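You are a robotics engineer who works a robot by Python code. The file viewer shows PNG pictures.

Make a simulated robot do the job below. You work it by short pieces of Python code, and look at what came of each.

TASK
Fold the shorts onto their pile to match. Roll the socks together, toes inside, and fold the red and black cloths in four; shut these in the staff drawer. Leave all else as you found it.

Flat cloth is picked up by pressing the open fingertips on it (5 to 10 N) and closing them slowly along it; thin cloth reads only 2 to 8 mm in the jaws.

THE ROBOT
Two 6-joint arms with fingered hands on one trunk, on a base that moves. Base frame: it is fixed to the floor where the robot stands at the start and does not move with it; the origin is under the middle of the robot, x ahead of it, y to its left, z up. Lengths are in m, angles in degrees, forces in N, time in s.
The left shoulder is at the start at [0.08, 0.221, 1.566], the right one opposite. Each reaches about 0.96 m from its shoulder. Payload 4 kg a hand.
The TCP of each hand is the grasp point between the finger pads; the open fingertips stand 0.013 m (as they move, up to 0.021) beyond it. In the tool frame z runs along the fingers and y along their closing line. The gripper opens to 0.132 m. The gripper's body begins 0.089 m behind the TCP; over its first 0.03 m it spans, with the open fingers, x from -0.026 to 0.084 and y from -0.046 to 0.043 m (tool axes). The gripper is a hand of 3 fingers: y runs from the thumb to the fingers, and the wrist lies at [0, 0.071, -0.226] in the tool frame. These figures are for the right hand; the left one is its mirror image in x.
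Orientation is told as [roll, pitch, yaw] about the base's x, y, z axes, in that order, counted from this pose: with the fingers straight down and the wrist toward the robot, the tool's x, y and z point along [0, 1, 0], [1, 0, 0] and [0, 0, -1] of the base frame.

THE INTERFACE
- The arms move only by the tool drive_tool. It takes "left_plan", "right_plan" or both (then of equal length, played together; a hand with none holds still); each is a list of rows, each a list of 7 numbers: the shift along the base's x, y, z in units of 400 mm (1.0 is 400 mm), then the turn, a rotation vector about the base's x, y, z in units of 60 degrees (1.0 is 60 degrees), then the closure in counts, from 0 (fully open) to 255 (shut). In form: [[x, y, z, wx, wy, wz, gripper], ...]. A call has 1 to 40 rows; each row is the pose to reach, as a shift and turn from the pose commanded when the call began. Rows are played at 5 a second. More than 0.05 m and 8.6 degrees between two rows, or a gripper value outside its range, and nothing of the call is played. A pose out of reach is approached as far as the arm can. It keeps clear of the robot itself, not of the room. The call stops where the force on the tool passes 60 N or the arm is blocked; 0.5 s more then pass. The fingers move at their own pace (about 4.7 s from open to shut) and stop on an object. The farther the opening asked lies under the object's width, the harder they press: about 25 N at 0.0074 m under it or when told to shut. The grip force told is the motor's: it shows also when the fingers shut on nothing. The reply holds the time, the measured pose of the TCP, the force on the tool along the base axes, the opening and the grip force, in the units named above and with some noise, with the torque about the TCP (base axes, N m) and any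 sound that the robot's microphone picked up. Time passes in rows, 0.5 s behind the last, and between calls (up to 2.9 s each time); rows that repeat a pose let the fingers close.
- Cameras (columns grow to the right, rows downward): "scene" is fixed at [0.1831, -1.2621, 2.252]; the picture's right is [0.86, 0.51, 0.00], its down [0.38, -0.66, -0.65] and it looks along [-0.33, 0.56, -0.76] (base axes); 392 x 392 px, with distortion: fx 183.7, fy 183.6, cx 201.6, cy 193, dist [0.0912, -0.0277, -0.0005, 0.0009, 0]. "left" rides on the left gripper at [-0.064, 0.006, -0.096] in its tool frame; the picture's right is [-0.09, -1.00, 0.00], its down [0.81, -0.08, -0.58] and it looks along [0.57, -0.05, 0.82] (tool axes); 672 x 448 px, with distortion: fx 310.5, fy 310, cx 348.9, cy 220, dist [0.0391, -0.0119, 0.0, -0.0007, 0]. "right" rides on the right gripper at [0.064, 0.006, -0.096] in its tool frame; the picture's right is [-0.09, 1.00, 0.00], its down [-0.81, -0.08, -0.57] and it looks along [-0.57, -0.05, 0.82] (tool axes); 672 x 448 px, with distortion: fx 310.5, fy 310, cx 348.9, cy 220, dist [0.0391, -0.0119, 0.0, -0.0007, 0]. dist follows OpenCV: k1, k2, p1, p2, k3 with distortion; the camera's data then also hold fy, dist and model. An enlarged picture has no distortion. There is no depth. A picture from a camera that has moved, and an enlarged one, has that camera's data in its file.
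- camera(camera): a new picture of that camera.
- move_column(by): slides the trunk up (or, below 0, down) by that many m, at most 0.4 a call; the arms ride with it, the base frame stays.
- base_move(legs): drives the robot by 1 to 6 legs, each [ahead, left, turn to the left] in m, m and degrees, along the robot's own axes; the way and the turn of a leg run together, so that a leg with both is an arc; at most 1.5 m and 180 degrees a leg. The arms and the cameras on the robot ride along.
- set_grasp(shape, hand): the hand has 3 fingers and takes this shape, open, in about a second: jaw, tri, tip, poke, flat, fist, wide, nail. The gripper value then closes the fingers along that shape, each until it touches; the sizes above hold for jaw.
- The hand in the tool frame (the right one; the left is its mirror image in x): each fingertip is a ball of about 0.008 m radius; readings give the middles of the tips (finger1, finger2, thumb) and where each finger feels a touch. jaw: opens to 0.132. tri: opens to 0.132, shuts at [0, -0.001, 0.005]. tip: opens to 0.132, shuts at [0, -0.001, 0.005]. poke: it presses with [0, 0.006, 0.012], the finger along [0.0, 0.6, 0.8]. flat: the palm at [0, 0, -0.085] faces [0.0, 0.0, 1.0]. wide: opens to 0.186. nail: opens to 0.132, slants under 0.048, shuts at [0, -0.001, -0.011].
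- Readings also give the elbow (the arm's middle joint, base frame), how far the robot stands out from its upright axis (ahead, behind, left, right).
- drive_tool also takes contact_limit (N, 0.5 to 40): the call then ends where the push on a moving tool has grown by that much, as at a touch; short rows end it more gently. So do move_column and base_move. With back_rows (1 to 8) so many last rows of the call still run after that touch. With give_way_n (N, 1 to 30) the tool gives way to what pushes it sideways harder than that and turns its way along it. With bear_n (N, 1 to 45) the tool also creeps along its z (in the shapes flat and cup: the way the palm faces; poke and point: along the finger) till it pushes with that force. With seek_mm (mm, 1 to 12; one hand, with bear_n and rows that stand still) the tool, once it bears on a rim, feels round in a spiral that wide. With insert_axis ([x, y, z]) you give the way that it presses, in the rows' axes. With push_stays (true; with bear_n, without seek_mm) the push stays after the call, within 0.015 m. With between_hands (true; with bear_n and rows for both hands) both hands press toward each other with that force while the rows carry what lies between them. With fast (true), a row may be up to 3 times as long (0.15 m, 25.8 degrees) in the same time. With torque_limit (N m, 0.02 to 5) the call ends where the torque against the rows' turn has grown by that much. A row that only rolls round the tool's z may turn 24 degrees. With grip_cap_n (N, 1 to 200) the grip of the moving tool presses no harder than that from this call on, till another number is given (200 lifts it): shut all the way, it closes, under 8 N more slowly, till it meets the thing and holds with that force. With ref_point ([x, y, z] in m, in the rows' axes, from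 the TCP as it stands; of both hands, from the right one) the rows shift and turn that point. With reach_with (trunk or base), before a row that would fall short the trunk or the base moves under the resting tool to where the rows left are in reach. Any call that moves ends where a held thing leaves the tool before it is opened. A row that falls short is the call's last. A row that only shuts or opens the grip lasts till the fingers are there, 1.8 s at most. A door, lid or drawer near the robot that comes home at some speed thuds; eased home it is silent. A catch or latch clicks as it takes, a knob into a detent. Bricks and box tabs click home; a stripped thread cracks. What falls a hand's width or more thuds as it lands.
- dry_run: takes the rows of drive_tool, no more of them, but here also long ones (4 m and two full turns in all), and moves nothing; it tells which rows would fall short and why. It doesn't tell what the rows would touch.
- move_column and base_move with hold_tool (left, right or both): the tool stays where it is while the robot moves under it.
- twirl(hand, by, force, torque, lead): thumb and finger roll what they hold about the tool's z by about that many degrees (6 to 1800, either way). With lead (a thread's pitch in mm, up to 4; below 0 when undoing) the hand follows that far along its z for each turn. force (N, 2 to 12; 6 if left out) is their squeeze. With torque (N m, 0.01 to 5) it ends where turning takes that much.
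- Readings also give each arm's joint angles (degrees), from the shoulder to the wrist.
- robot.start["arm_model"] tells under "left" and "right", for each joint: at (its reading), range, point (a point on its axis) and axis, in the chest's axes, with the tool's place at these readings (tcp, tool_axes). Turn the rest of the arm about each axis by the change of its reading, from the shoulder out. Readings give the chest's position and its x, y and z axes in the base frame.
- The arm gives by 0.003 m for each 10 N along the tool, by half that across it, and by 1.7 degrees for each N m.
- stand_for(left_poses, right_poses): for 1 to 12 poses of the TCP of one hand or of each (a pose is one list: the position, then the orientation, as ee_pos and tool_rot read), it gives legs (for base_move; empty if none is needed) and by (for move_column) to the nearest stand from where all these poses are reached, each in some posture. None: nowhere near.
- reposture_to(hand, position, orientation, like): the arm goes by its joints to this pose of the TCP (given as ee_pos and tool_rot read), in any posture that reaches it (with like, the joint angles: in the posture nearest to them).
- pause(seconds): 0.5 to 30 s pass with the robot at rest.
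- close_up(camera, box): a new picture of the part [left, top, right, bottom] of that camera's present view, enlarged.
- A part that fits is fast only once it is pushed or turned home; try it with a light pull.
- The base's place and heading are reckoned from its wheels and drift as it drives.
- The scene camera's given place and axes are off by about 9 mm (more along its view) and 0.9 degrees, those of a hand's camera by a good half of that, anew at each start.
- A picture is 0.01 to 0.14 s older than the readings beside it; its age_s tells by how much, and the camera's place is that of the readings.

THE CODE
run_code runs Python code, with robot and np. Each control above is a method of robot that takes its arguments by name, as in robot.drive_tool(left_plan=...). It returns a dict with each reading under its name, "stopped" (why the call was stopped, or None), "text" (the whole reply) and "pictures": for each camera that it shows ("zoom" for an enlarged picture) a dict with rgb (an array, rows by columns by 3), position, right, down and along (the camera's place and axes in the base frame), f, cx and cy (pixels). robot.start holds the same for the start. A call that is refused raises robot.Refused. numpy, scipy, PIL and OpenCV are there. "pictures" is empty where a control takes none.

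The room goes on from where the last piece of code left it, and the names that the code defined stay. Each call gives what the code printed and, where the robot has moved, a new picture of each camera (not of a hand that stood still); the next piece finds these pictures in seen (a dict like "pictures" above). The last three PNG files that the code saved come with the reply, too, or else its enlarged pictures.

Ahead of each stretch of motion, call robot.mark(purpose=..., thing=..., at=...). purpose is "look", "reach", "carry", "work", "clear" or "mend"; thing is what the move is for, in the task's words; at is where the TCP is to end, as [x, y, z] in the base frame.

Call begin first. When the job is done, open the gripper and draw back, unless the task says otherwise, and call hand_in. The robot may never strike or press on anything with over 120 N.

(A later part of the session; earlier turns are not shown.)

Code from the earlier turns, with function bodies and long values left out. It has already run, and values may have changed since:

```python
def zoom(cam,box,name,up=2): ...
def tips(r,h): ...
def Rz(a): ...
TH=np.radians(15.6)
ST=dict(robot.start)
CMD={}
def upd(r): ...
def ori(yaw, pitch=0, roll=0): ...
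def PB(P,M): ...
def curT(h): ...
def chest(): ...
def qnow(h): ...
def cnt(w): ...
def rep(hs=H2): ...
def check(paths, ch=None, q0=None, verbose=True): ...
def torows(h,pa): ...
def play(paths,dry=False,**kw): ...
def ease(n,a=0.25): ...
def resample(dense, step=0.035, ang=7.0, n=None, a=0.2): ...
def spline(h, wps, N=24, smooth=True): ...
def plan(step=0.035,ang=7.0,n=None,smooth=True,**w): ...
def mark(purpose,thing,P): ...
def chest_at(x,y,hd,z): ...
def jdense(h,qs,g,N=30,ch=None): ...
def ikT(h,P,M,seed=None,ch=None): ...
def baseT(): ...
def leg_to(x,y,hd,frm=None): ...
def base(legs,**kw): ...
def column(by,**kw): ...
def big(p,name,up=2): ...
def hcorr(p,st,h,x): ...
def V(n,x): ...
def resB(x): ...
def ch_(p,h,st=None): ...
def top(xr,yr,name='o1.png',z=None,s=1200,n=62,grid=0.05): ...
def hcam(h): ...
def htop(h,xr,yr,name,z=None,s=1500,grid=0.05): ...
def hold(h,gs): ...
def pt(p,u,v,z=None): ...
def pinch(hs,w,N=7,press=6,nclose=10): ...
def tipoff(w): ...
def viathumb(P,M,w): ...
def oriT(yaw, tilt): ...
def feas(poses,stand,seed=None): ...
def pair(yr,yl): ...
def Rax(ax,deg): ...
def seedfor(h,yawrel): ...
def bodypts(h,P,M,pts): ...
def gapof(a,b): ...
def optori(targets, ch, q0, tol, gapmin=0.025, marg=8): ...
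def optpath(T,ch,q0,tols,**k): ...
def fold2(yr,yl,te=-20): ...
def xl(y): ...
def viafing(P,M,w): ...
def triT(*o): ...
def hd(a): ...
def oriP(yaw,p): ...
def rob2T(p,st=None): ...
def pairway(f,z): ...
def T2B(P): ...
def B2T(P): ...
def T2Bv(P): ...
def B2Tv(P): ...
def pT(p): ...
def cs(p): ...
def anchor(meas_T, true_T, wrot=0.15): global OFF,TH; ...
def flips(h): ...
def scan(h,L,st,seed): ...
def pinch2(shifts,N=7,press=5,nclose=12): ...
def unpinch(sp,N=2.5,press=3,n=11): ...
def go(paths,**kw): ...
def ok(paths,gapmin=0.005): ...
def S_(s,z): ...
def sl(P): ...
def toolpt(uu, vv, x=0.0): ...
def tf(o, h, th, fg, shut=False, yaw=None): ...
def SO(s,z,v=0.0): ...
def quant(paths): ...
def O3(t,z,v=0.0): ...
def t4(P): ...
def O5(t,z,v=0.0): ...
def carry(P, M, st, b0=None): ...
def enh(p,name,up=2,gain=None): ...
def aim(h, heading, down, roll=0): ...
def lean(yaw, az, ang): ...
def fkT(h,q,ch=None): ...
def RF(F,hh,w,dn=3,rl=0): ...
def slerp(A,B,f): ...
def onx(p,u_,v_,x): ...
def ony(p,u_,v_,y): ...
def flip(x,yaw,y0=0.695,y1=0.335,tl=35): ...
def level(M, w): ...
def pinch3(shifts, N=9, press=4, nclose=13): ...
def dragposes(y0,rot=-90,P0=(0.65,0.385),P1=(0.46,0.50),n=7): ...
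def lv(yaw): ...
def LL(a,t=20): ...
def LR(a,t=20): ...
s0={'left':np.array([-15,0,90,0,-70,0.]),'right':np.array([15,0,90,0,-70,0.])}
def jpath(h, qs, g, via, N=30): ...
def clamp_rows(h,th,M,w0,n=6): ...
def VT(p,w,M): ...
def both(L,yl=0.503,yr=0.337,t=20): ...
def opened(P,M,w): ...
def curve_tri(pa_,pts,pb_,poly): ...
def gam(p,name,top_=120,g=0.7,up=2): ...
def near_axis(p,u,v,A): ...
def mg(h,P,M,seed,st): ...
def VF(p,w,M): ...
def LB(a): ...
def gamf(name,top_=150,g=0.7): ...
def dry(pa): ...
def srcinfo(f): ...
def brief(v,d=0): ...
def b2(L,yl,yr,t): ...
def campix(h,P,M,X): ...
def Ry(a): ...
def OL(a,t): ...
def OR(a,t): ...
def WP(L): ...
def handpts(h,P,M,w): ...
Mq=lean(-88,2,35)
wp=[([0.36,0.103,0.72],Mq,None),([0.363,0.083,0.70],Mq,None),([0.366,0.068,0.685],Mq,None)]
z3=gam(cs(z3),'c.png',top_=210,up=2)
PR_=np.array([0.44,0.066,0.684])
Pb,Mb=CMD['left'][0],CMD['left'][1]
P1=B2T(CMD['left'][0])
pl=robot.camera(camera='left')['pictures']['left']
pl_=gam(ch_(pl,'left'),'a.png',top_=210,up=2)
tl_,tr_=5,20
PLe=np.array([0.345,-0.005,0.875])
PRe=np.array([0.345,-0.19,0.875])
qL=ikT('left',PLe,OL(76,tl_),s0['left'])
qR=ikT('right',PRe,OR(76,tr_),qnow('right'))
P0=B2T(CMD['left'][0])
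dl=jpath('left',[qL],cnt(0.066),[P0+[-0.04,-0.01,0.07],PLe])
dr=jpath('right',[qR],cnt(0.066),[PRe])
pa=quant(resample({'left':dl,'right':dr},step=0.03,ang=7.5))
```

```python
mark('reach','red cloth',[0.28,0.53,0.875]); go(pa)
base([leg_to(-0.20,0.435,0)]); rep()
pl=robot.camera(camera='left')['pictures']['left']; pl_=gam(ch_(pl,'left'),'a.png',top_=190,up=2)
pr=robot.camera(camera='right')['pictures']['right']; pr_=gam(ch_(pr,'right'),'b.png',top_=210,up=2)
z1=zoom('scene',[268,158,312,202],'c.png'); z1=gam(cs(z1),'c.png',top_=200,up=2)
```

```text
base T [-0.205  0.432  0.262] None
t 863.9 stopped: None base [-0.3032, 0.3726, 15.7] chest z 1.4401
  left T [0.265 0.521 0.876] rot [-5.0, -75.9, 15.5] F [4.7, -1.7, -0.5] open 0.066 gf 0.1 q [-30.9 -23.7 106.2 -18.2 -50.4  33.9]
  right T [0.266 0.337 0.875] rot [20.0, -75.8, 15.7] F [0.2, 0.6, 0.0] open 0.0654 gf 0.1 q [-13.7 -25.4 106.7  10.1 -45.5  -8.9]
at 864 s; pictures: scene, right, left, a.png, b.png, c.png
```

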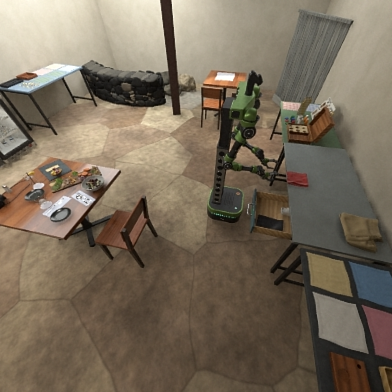

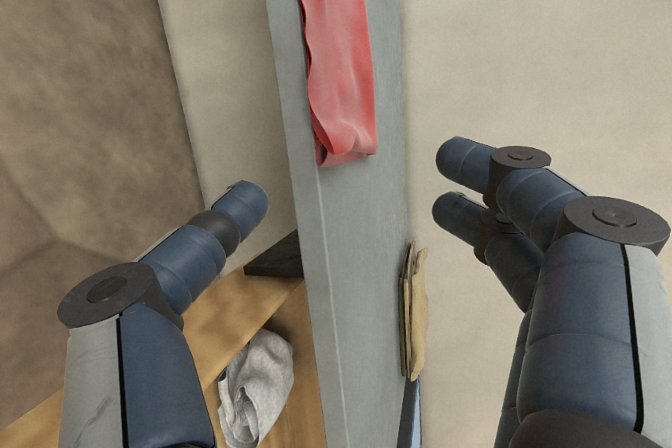

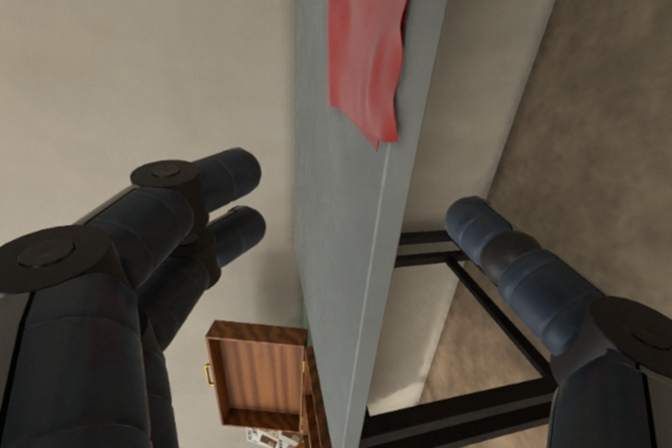

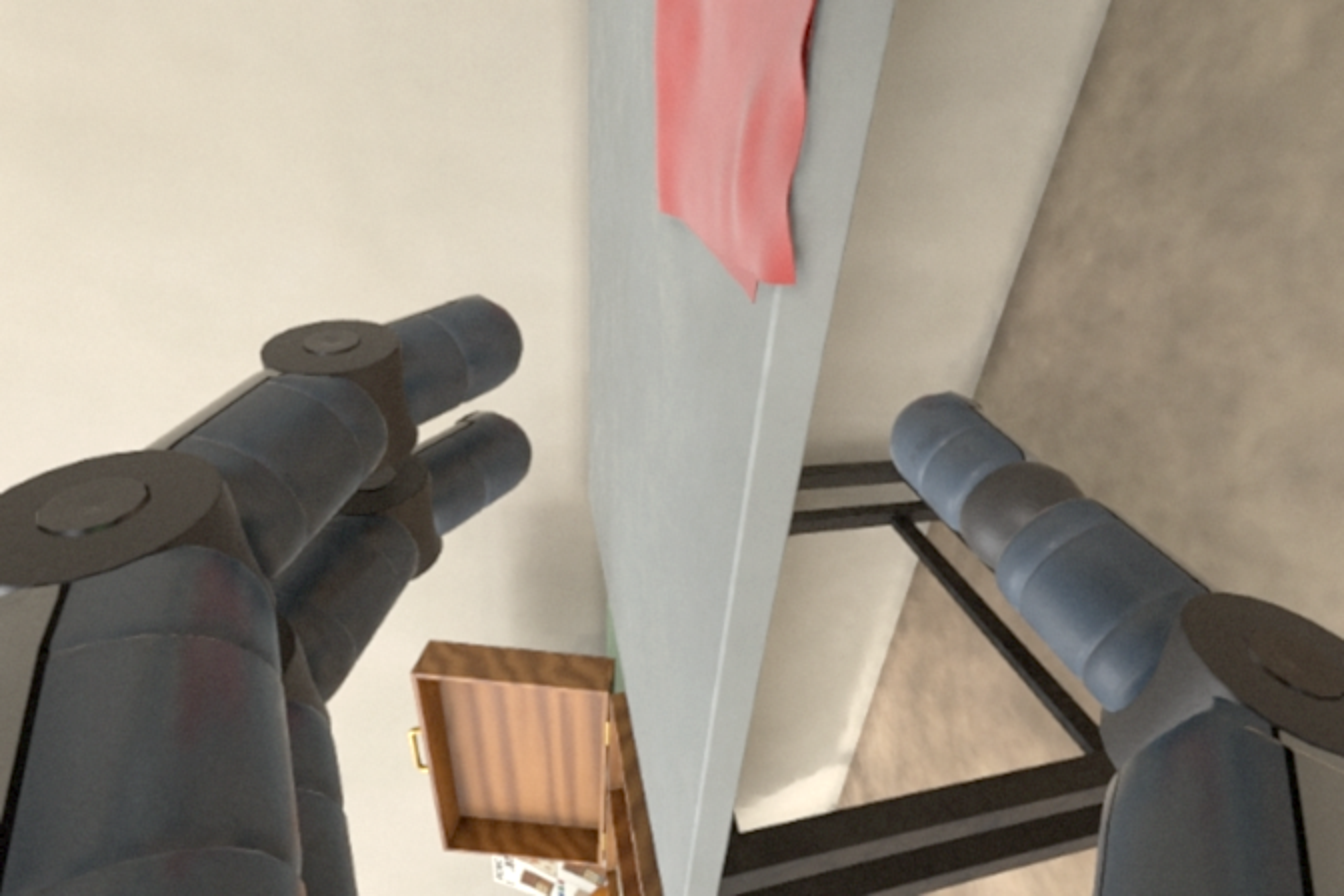

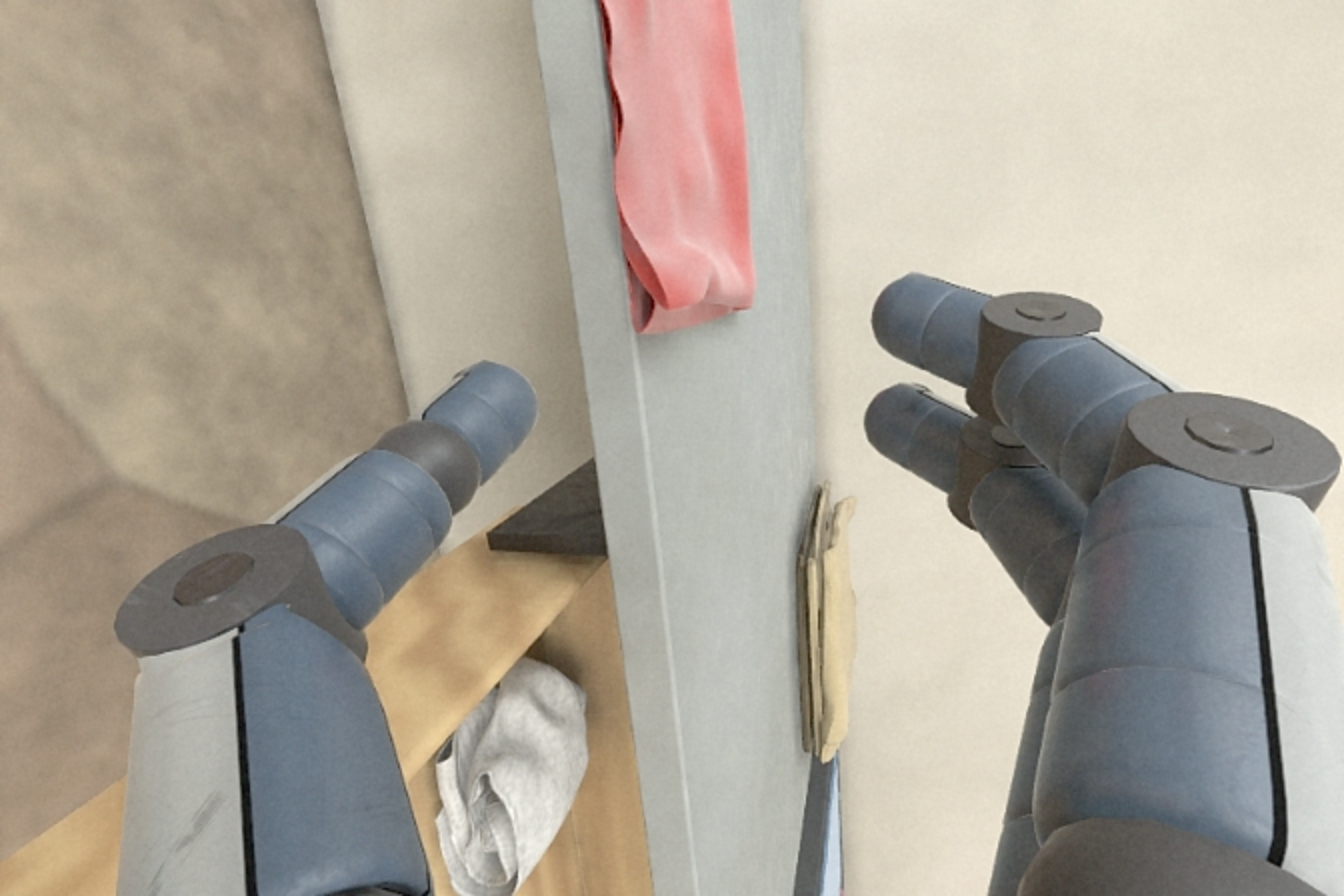

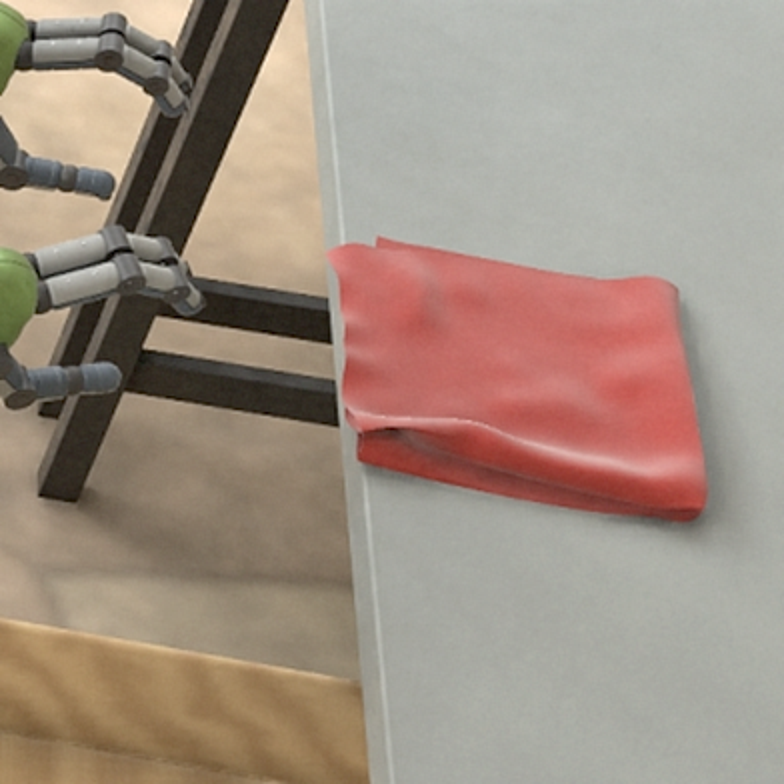

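```python
TL=[B2T(t) for t in tips(ST,'left')]; TR=[B2T(t) for t in tips(ST,'right')]
print('thumbs',TL[2],pt(z1,101,184,TL[2][2]),TR[2],pt(z1,107,376,TR[2][2]))
print('K1',pt(pl_,754,302,0.802),pt(z1,378,237,0.803),'K4',pt(pl_,794,284,0.803),pt(z1,326,252,0.806),'edge',pt(pl_,773,320,0.801),pt(pl_,830,320,0.773))
print('fold bot',pt(pr_,643,333,0.805),pt(z1,359,461,0.803),'fold top',triT((pr_,680,308),(z1,358,432)),'edge',pt(pr_,640,400,0.801),pt(pr_,590,400,0.773))
print('far',pt(z1,700,517,0.805),pt(z1,677,285,0.81))
zl=zoom('left',[350,60,430,170],'a.png'); gam(zl,'a.png',top_=190,up=1)
zr=zoom('right',[285,60,395,180],'b.png'); gam(zr,'b.png',top_=210,up=1)
```

```text
thumbs [0.258 0.521 0.834] [0.255 0.519 0.834] [0.259 0.338 0.834] [0.257 0.338 0.835]
K1 [0.441 0.555 0.802] [0.439 0.549 0.803] K4 [0.399 0.534 0.803] [0.404 0.522 0.806] edge [0.418 0.556 0.801] [0.419 0.556 0.773]
fold bot [0.413 0.336 0.805] [0.415 0.334 0.803] fold top (array([0.41 , 0.344, 0.822]), [0.0032, 0.0032]) edge [0.41  0.306 0.801] [0.416 0.306 0.773]
far [0.61  0.333 0.805] [0.618 0.539 0.81 ]
at 864 s; pictures: a.png, b.png
```

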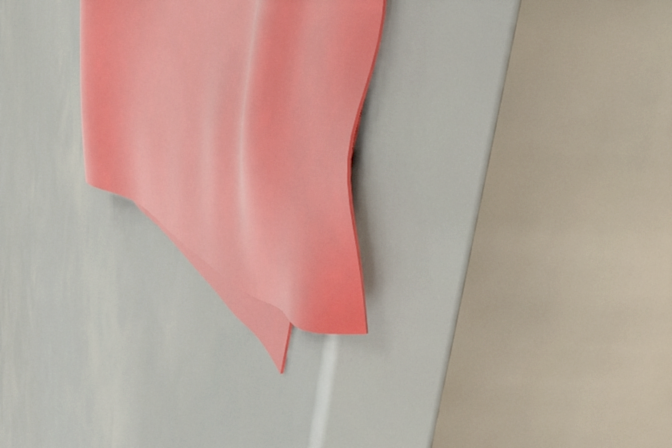

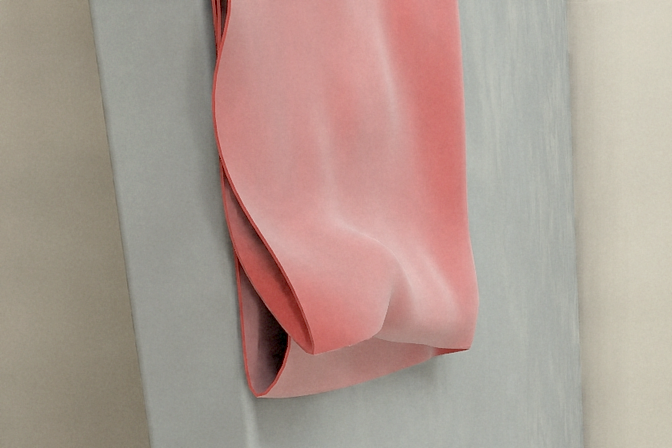

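```python
ML=OL(80,tl_); MR=OR(80,tr_)
FL=np.array([0.470,0.506,0.8135]); FR=np.array([0.452,0.374,0.8135])
wl=[VF([0.34,0.515,0.868],0.078,OL(78,tl_)),VF([0.40,0.51,0.848],0.082,ML),VF(FL+[-0.008,0,0.028],0.08,ML),VF(FL+[0,0,0.012],0.078,ML)]
wr=[VF([0.335,0.35,0.872],0.078,OR(78,tr_)),VF([0.39,0.365,0.852],0.084,MR),VF(FR+[-0.008,0,0.034],0.084,MR),VF(FR+[0,0,0.014],0.078,MR)]
pa=quant(plan(left=wl,right=wr,step=0.02)); check(pa); assert dry(pa)
for h in pa:
    print(h,[ (round(float(t[0]),3),round(float(t[2]),3)) for t in [B2T(P)+Rz(-TH)@M_@np.array([0,-tipoff(0.132*(1-g/255)),0.004]) for P,M_,g in pa[h]]])
mark('reach','red cloth',VF(FL,0.078,ML)[0]); go(pa)
F0={h:np.array(ST[h+'_ft_force']) for h in ('left','right')}
pa=plan(left=[VF(FL+[0,0,-0.004],0.078,ML)],right=[VF(FR+[0,0,-0.004],0.078,MR)],step=0.004)
go(pa,contact_limit=4); rep()
for h in F0: print(h,np.array(ST[h+'_ft_force'])-F0[h],[B2T(t) for t in tips(ST,h)[:2]])
```

```text
left n 14 maxerr 0.0000 bad [] margin [ 77.  43.  43. 145.  66. 139.] maxdq 5 wall 0.474 low 0.723 qend [-19.  11.  52. -19. -24.  29.]
right n 14 maxerr 0.0000 bad [] margin [ 93.  42.  42. 148.  70. 154.] maxdq 5 wall 0.456 low 0.724 qend [-13.   8.  56.  16. -24. -18.]
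 arm gap 0.021
left [(0.264, 0.829), (0.274, 0.818), (0.287, 0.802), (0.301, 0.79), (0.316, 0.777), (0.333, 0.768), (0.351, 0.761), (0.369, 0.755), (0.387, 0.75), (0.405, 0.749), (0.423, 0.748), (0.442, 0.746), (0.451, 0.737), (0.453, 0.732)]
right [(0.265, 0.829), (0.274, 0.819), (0.285, 0.805), (0.298, 0.794), (0.312, 0.781), (0.327, 0.772), (0.343, 0.764), (0.359, 0.756), (0.376, 0.753), (0.392, 0.752), (0.408, 0.751), (0.424, 0.749), (0.433, 0.74), (0.435, 0.734)]
t 870.1 stopped: None base [-0.3032, 0.3728, 15.7] chest z 1.4401
  left T [0.458 0.507 0.764] rot [-5.0, -80.0, 15.7] F [5.3, -0.7, 2.8] open 0.078 gf 0.1 q [-19.   12.5  46.6 -23.5 -21.3  33.4]
  right T [0.439 0.373 0.763] rot [19.8, -80.1, 15.4] F [0.2, 0.5, 2.5] open 0.0793 gf 0.2 q [-13.1   9.1  50.5  19.1 -20.3 -20.6]
left [0.4 0.8 3. ] [array([0.47 , 0.495, 0.811]), array([0.472, 0.519, 0.81 ])]
right [0.2 0.  2.2] [array([0.448, 0.386, 0.811]), array([0.457, 0.364, 0.809])]
at 870 s; pictures: scene, right, left
```

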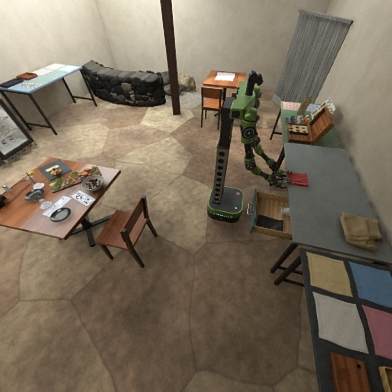

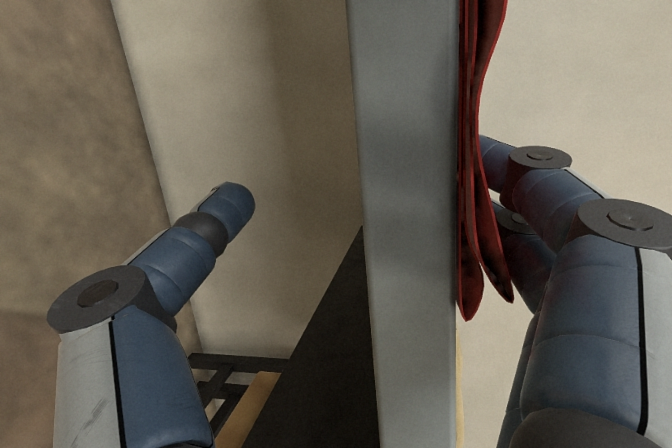

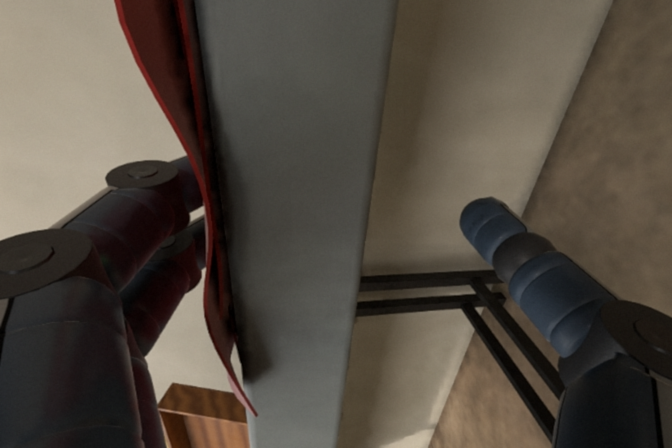

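```python
Pl=B2T(CMD['left'][0]); Pr=B2T(CMD['right'][0])
wl=[(Pl+[-0.002,0,-0.0015],ML,None),(Pl+[-0.040,-0.001,-0.0015],ML,None)]
wr=[(Pr+[-0.001,0,-0.0015],MR,None),(Pr+[-0.022,0,-0.0015],MR,None)]
pa=plan(left=wl,right=wr,step=0.007); check(pa)
mark('work','red cloth',wl[-1][0]); go(pa); rep()
pl=robot.camera(camera='left')['pictures']['left']; pl_=gam(ch_(pl,'left'),'a.png',top_=110,up=2)
pr=robot.camera(camera='right')['pictures']['right']; pr_=gam(ch_(pr,'right'),'b.png',top_=130,up=2)
z1=zoom('scene',[272,160,312,200],'c.png'); z1=gam(cs(z1),'c.png',top_=200,up=2)
```

```text
left n 7 maxerr 0.0001 bad [] margin [ 86.  72.  44. 140.  92. 137.] maxdq 2 wall 0.471 low 0.705 qend [-21.   6.  55. -24. -23.  35.]
right n 7 maxerr 0.0000 bad [] margin [ 93.  72.  47. 144.  94. 150.] maxdq 1 wall 0.454 low 0.705 qend [-14.   6.  54.  18. -21. -19.]
 arm gap 0.013
t 872.1 stopped: None base [-0.3032, 0.3728, 15.7] chest z 1.4401
  left T [0.419 0.506 0.764] rot [-5.2, -80.1, 15.8] F [6.9, -0.5, 5.4] open 0.0773 gf 0.0 q [-21.2   5.5  55.8 -24.5 -24.   35.6]
  right T [0.418 0.373 0.763] rot [20.3, -80.2, 14.8] F [1.5, 0.0, 4.1] open 0.0782 gf 0.2 q [-13.9   5.4  55.2  17.1 -20.8 -17.9]
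at 873 s; pictures: scene, right, left, a.png, b.png, c.png
```

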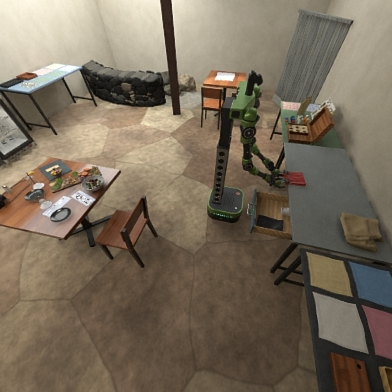

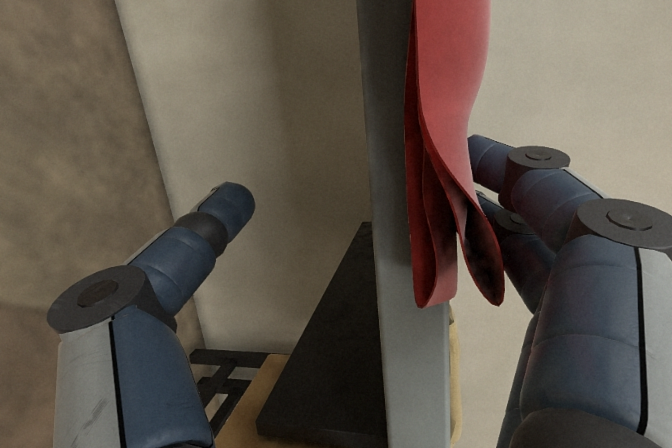

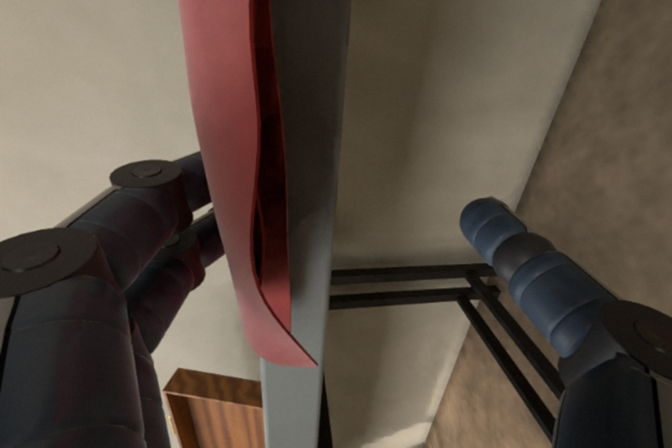

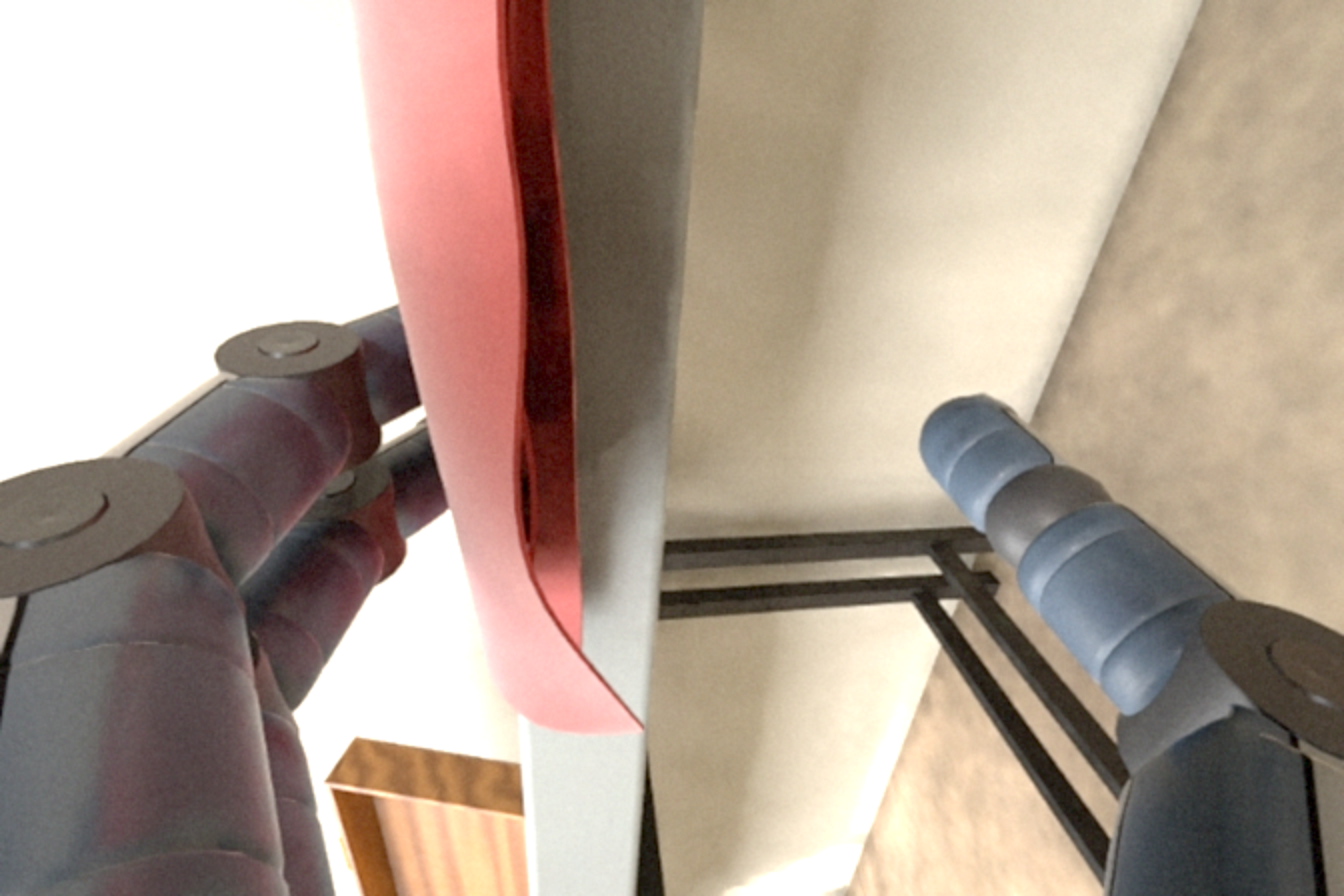

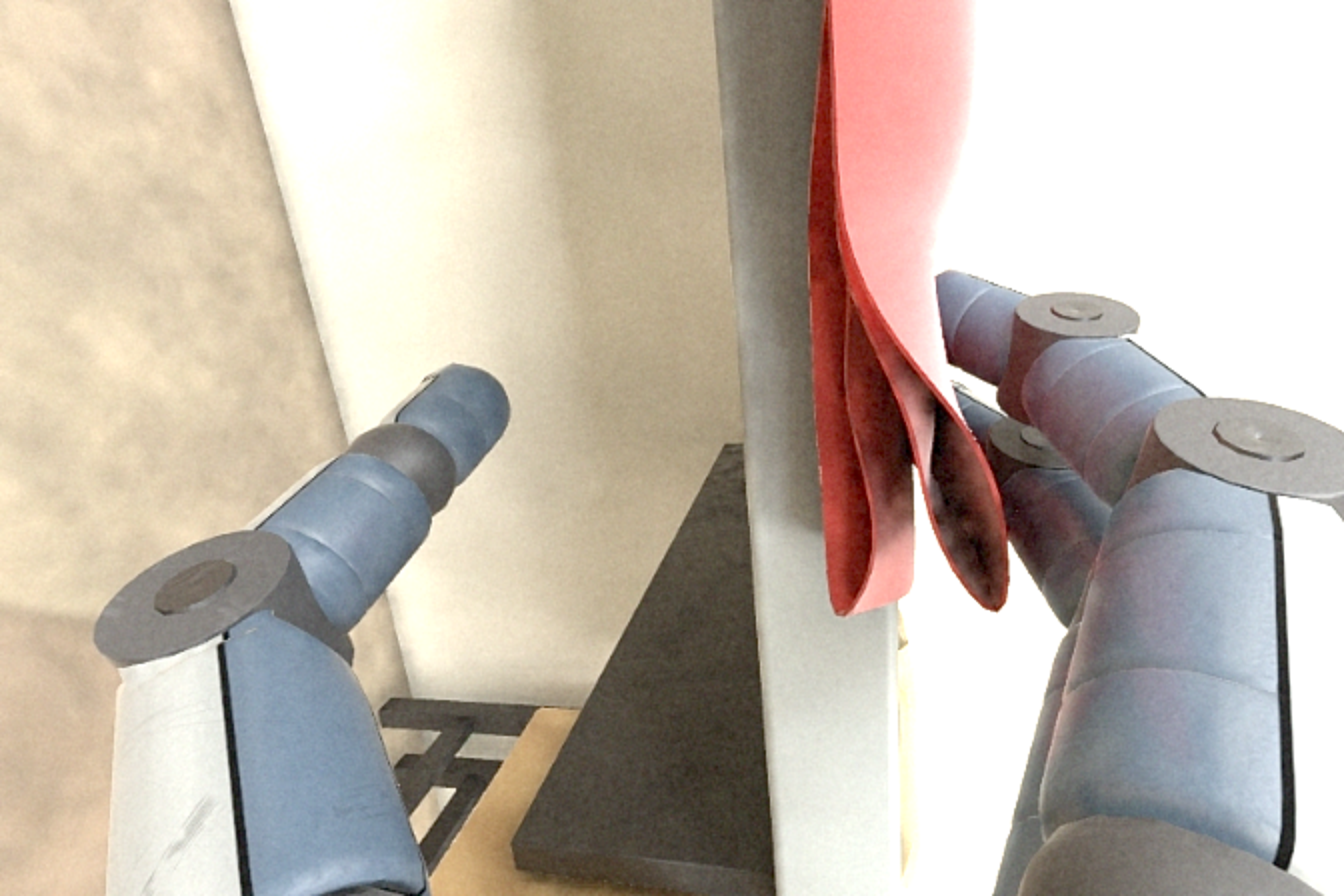

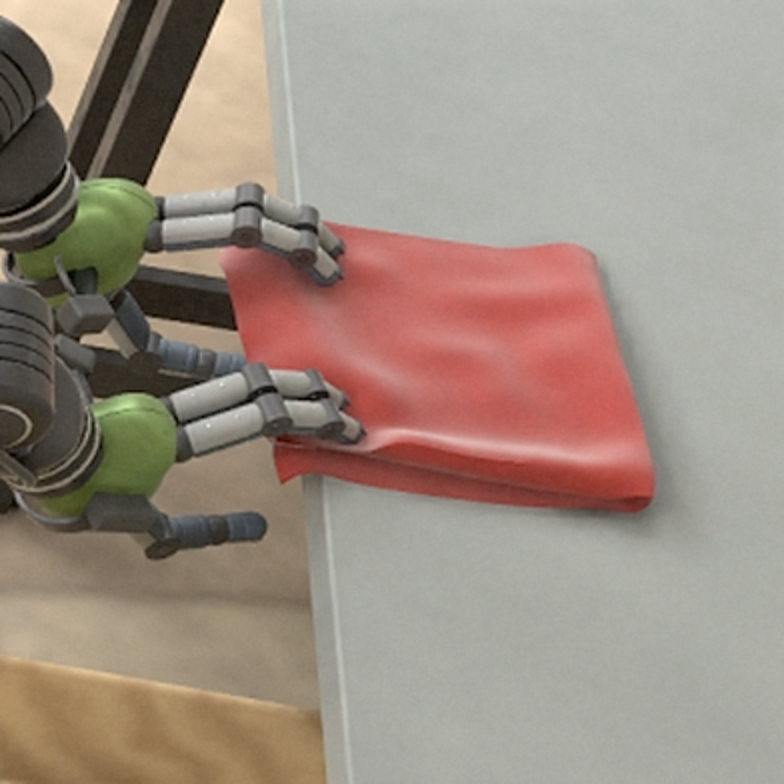

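```python
zl=zoom('left',[220,170,350,380],'a.png'); zl=gam(ch_(zl,'left'),'a.png',top_=90,up=2)
for nm,(u,v) in dict(K4=(645,730),h4=(520,480),h4b=(500,20),low=(580,645),low2=(575,400),low3=(548,0),mid=(535,520)).items():
    print(nm,[onx(pl_,u,v,x) for x in (0.365,0.375,0.385,0.40)])
print('K4 scene',pt(z1,220,255,0.79),pt(z1,240,330,0.797),'fold',triT((pr_,842,615),(z1,281,484)),triT((pr_,995,610),(z1,275,440)))
print('edge',onx(pl_,527,800,0.415),onx(pl_,642,800,0.415),onx(pr_,897,800,0.415),onx(pr_,772,800,0.415))
```

```text
K4 [array([0.365, 0.51 , 0.782]), array([0.375, 0.524, 0.78 ]), array([0.385, 0.539, 0.778]), array([0.4  , 0.561, 0.776])]
h4 [array([0.365, 0.479, 0.793]), array([0.375, 0.486, 0.794]), array([0.385, 0.492, 0.795]), array([0.4  , 0.503, 0.796])]
h4b [array([0.365, 0.451, 0.792]), array([0.375, 0.451, 0.793]), array([0.385, 0.45 , 0.794]), array([0.4  , 0.45 , 0.795])]
low [array([0.365, 0.497, 0.789]), array([0.375, 0.508, 0.788]), array([0.385, 0.519, 0.788]), array([0.4  , 0.536, 0.788])]
low2 [array([0.365, 0.472, 0.789]), array([0.375, 0.477, 0.789]), array([0.385, 0.482, 0.789]), array([0.4  , 0.49 , 0.789])]
low3 [array([0.365, 0.45 , 0.79 ]), array([0.375, 0.449, 0.79 ]), array([0.385, 0.449, 0.79 ]), array([0.4  , 0.448, 0.791])]
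mid [array([0.365, 0.483, 0.792]), array([0.375, 0.49 , 0.793]), array([0.385, 0.498, 0.793]), array([0.4  , 0.51 , 0.794])]
K4 scene [0.374 0.517 0.79 ] [0.38  0.445 0.797] fold (array([0.401, 0.334, 0.787]), [0.0004, 0.0004]) (array([0.39 , 0.342, 0.81 ]), [0.0003, 0.0003])
edge [0.415 0.604 0.8  ] [0.415 0.611 0.772] [0.415 0.281 0.798] [0.415 0.278 0.771]
at 873 s; pictures: a.png
```

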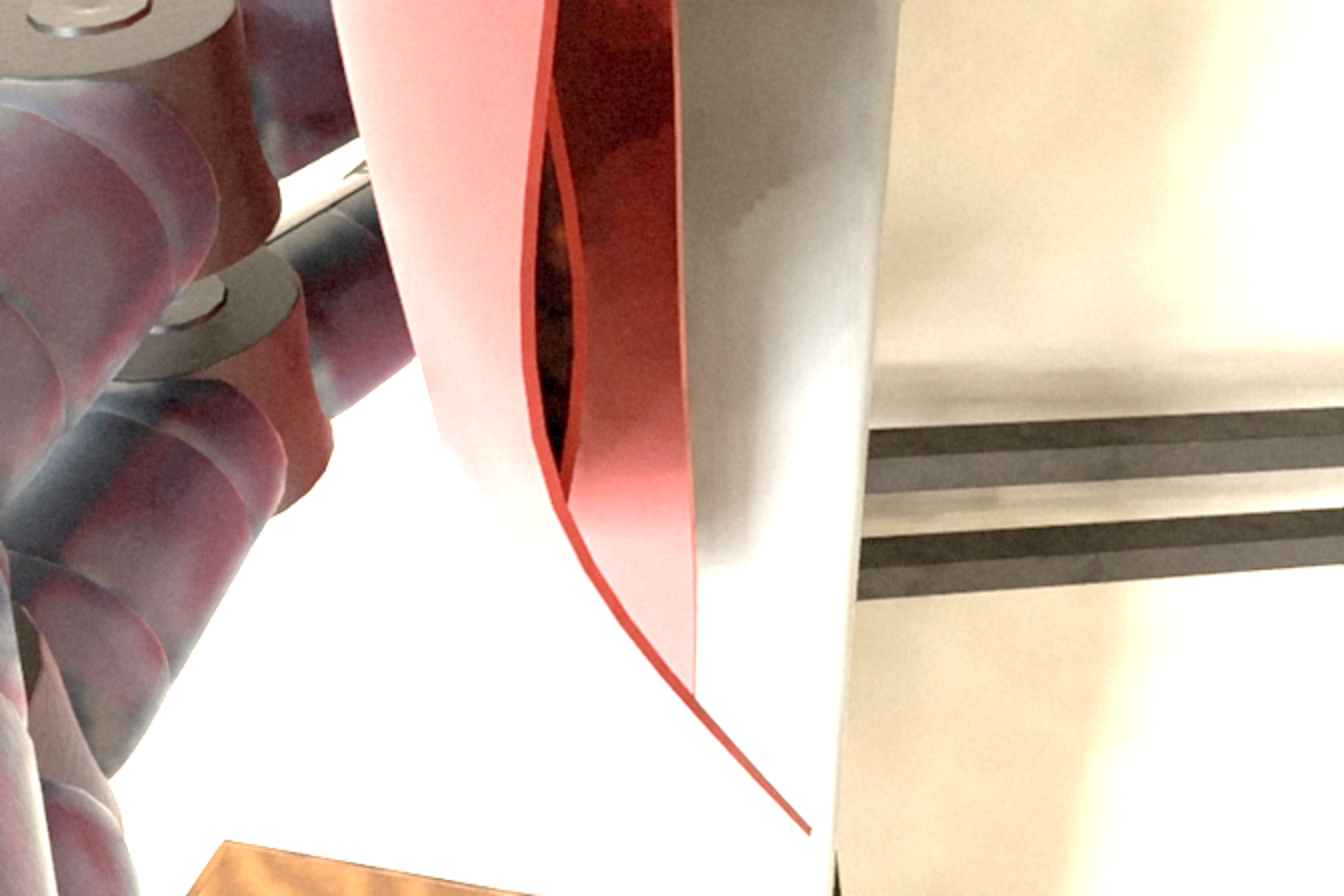

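```python
print(B2T(tips(ST,'right')[2]))
yr=0.358
wr=[VT([0.413,0.369,0.736],0.078,MR),VT([0.409,0.361,0.758],0.068,MR),VT([0.4045,yr,0.775],0.055,MR),VT([0.403,yr,0.7945],0.038,MR)]
pa=quant(plan(right=wr,step=0.009)); check(pa); assert dry(pa)
mark('reach','red cloth',wr[-1][0]); go(pa,contact_limit=8); rep(('right',))
zr=zoom('right',[210,90,450,330],'b.png'); zr=gam(ch_(zr,'right'),'b.png',top_=170,up=2)
```

```text
[0.414 0.374 0.715]
right n 9 maxerr 0.0000 bad [] margin [ 93.  64.  54. 147.  81. 153.] maxdq 3 wall 0.434 low 0.709 qend [-12.  -2.  76.  14. -34. -15.]
t 876.1 stopped: None base [-0.3033, 0.3728, 15.7] chest z 1.4401
  right T [0.403 0.357 0.822] rot [19.9, -80.0, 15.4] F [0.3, 0.4, 0.0] open 0.039 gf 0.0 q [-11.8  -3.   76.2  13.3 -33.7 -14.6]
at 876 s; pictures: scene, right, b.png
```

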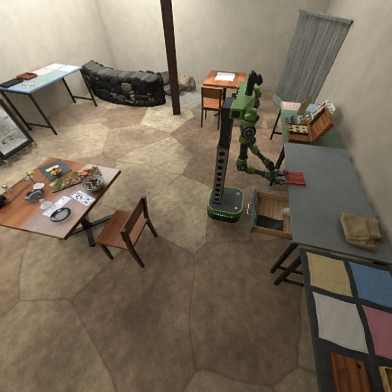

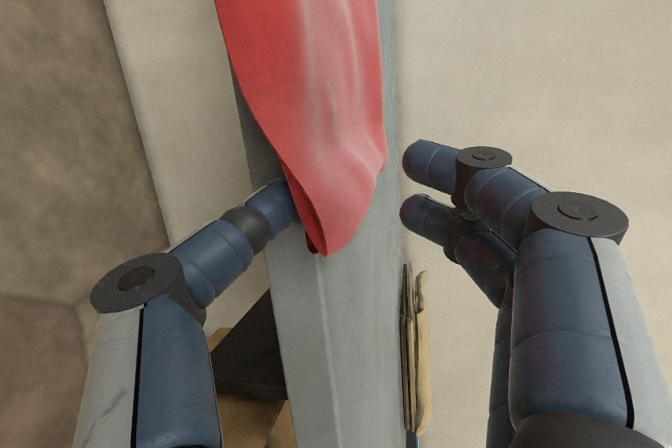

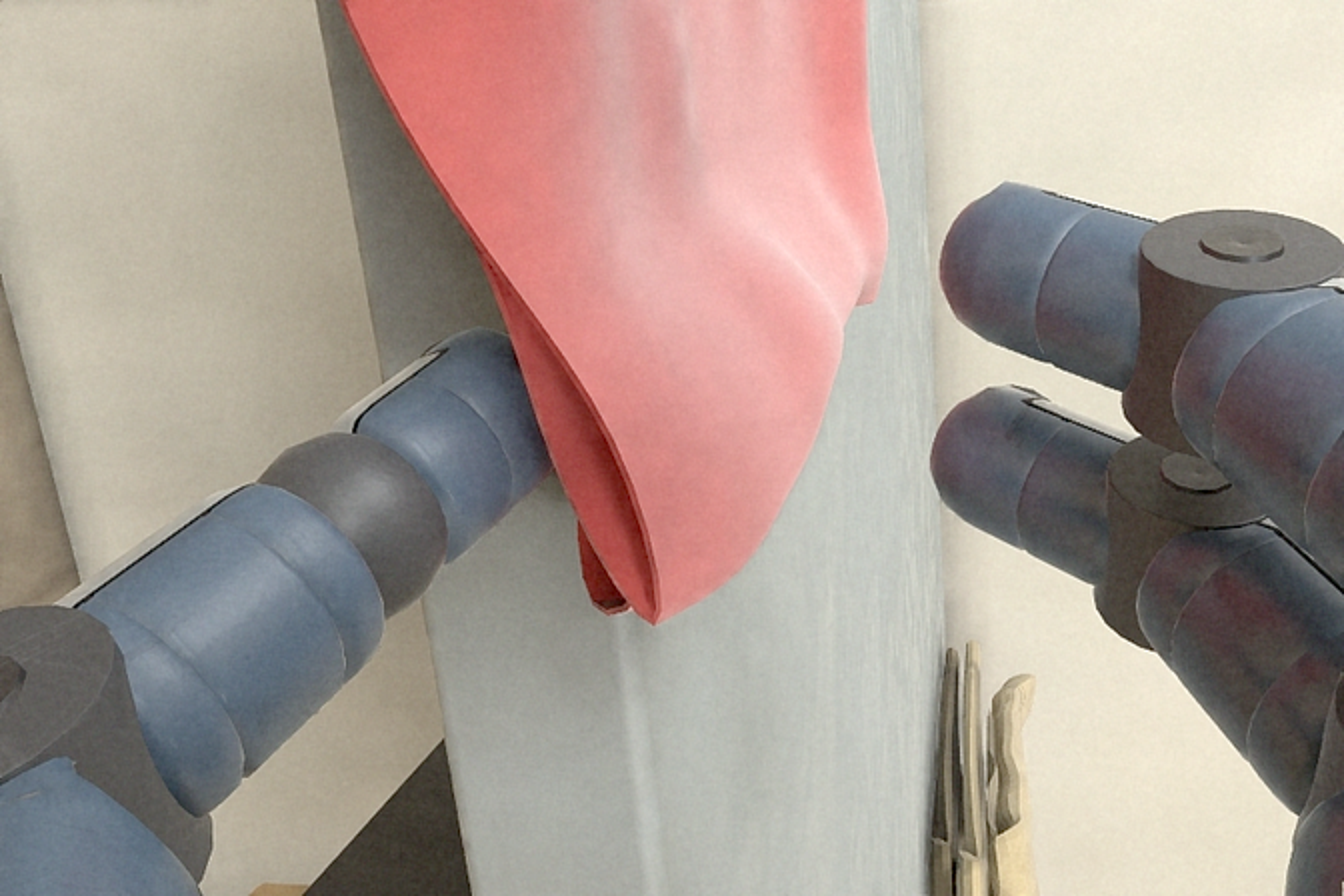

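```python
rep()
pl_=robot.camera(camera='left')['pictures']['left']; pr_=robot.camera(camera='right')['pictures']['right']
from PIL import Image
Image.fromarray(pl_['rgb']).save('l0.png'); Image.fromarray(pr_['rgb']).save('r0.png')
z_=zoom('scene',[262,150,322,210],'s0z.png')
```

```text
t 876.1 stopped: None base [-0.3033, 0.3728, 15.7] chest z 1.4401
  left T [0.418 0.506 0.764] rot [-5.0, -80.3, 15.6] F [4.8, -1.4, 6.2] open 0.079 gf 0.1 q [-21.2   5.4  55.9 -24.8 -23.9  35.9]
  right T [0.403 0.357 0.822] rot [19.9, -80.0, 15.4] F [0.3, 0.4, 0.0] open 0.039 gf 0.0 q [-11.8  -3.   76.2  13.3 -33.7 -14.6]
at 876 s; pictures: l0.png, r0.png, s0z.png
```

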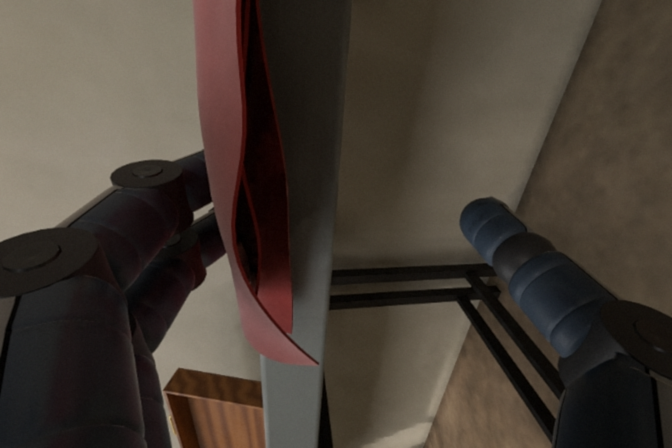

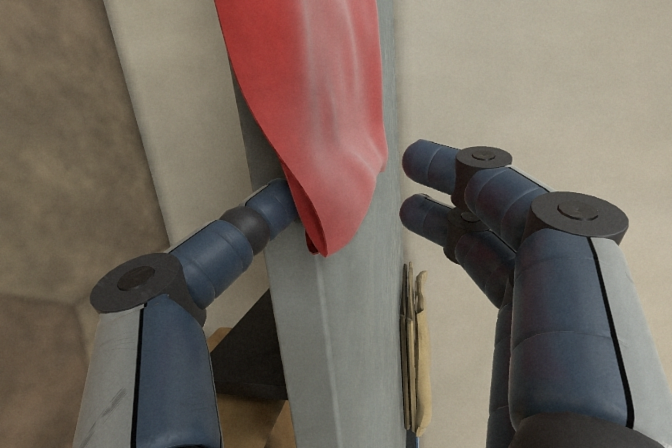

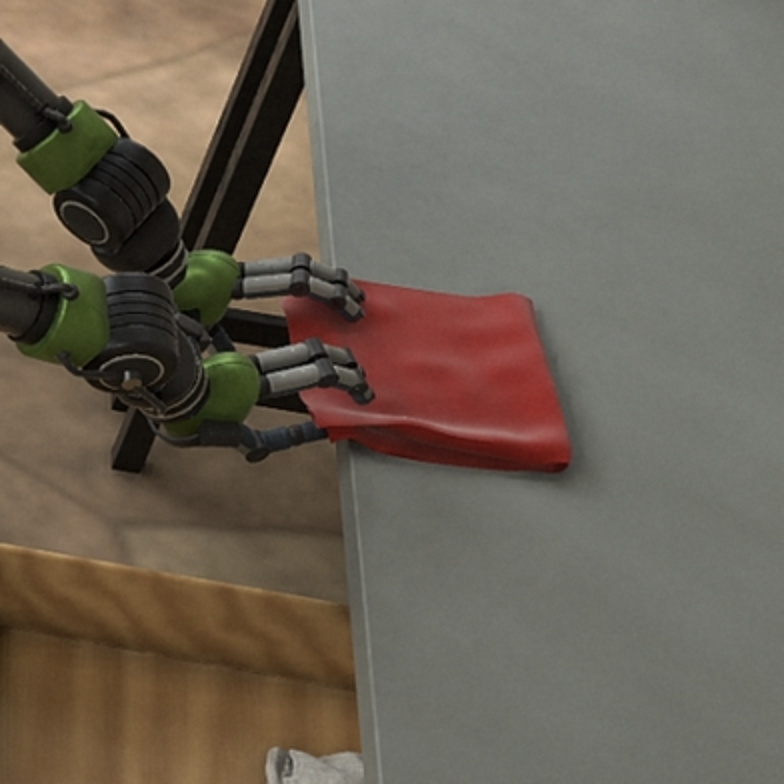

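```python
mark('reach','red cloth',np.array([0.403,0.358,0.805]))
r=play({'right':clamp_rows('right',np.array([0.403,0.358,0.7965]),MR,0.038)})
rep()
zl=zoom('left',[170,130,410,400],'zl.png',up=2)
zr=zoom('right',[220,100,480,330],'zr.png',up=1)
z_=zoom('scene',[272,160,312,200],'s0z.png')
```

```text
t 878.4 stopped: None base [-0.3033, 0.3728, 15.7] chest z 1.4401
  left T [0.418 0.506 0.764] rot [-5.0, -80.2, 15.5] F [5.3, -1.1, 6.0] open 0.0781 gf 0.0 q [-21.2   5.5  55.8 -24.7 -23.9  35.7]
  right T [0.4   0.356 0.806] rot [19.8, -80.1, 15.4] F [0.0, -0.1, 2.6] open 0.0 gf 25.3 q [-11.9  -2.3  72.6  14.4 -30.7 -15.9]
at 879 s; pictures: scene, right, zl.png, zr.png, s0z.png
```

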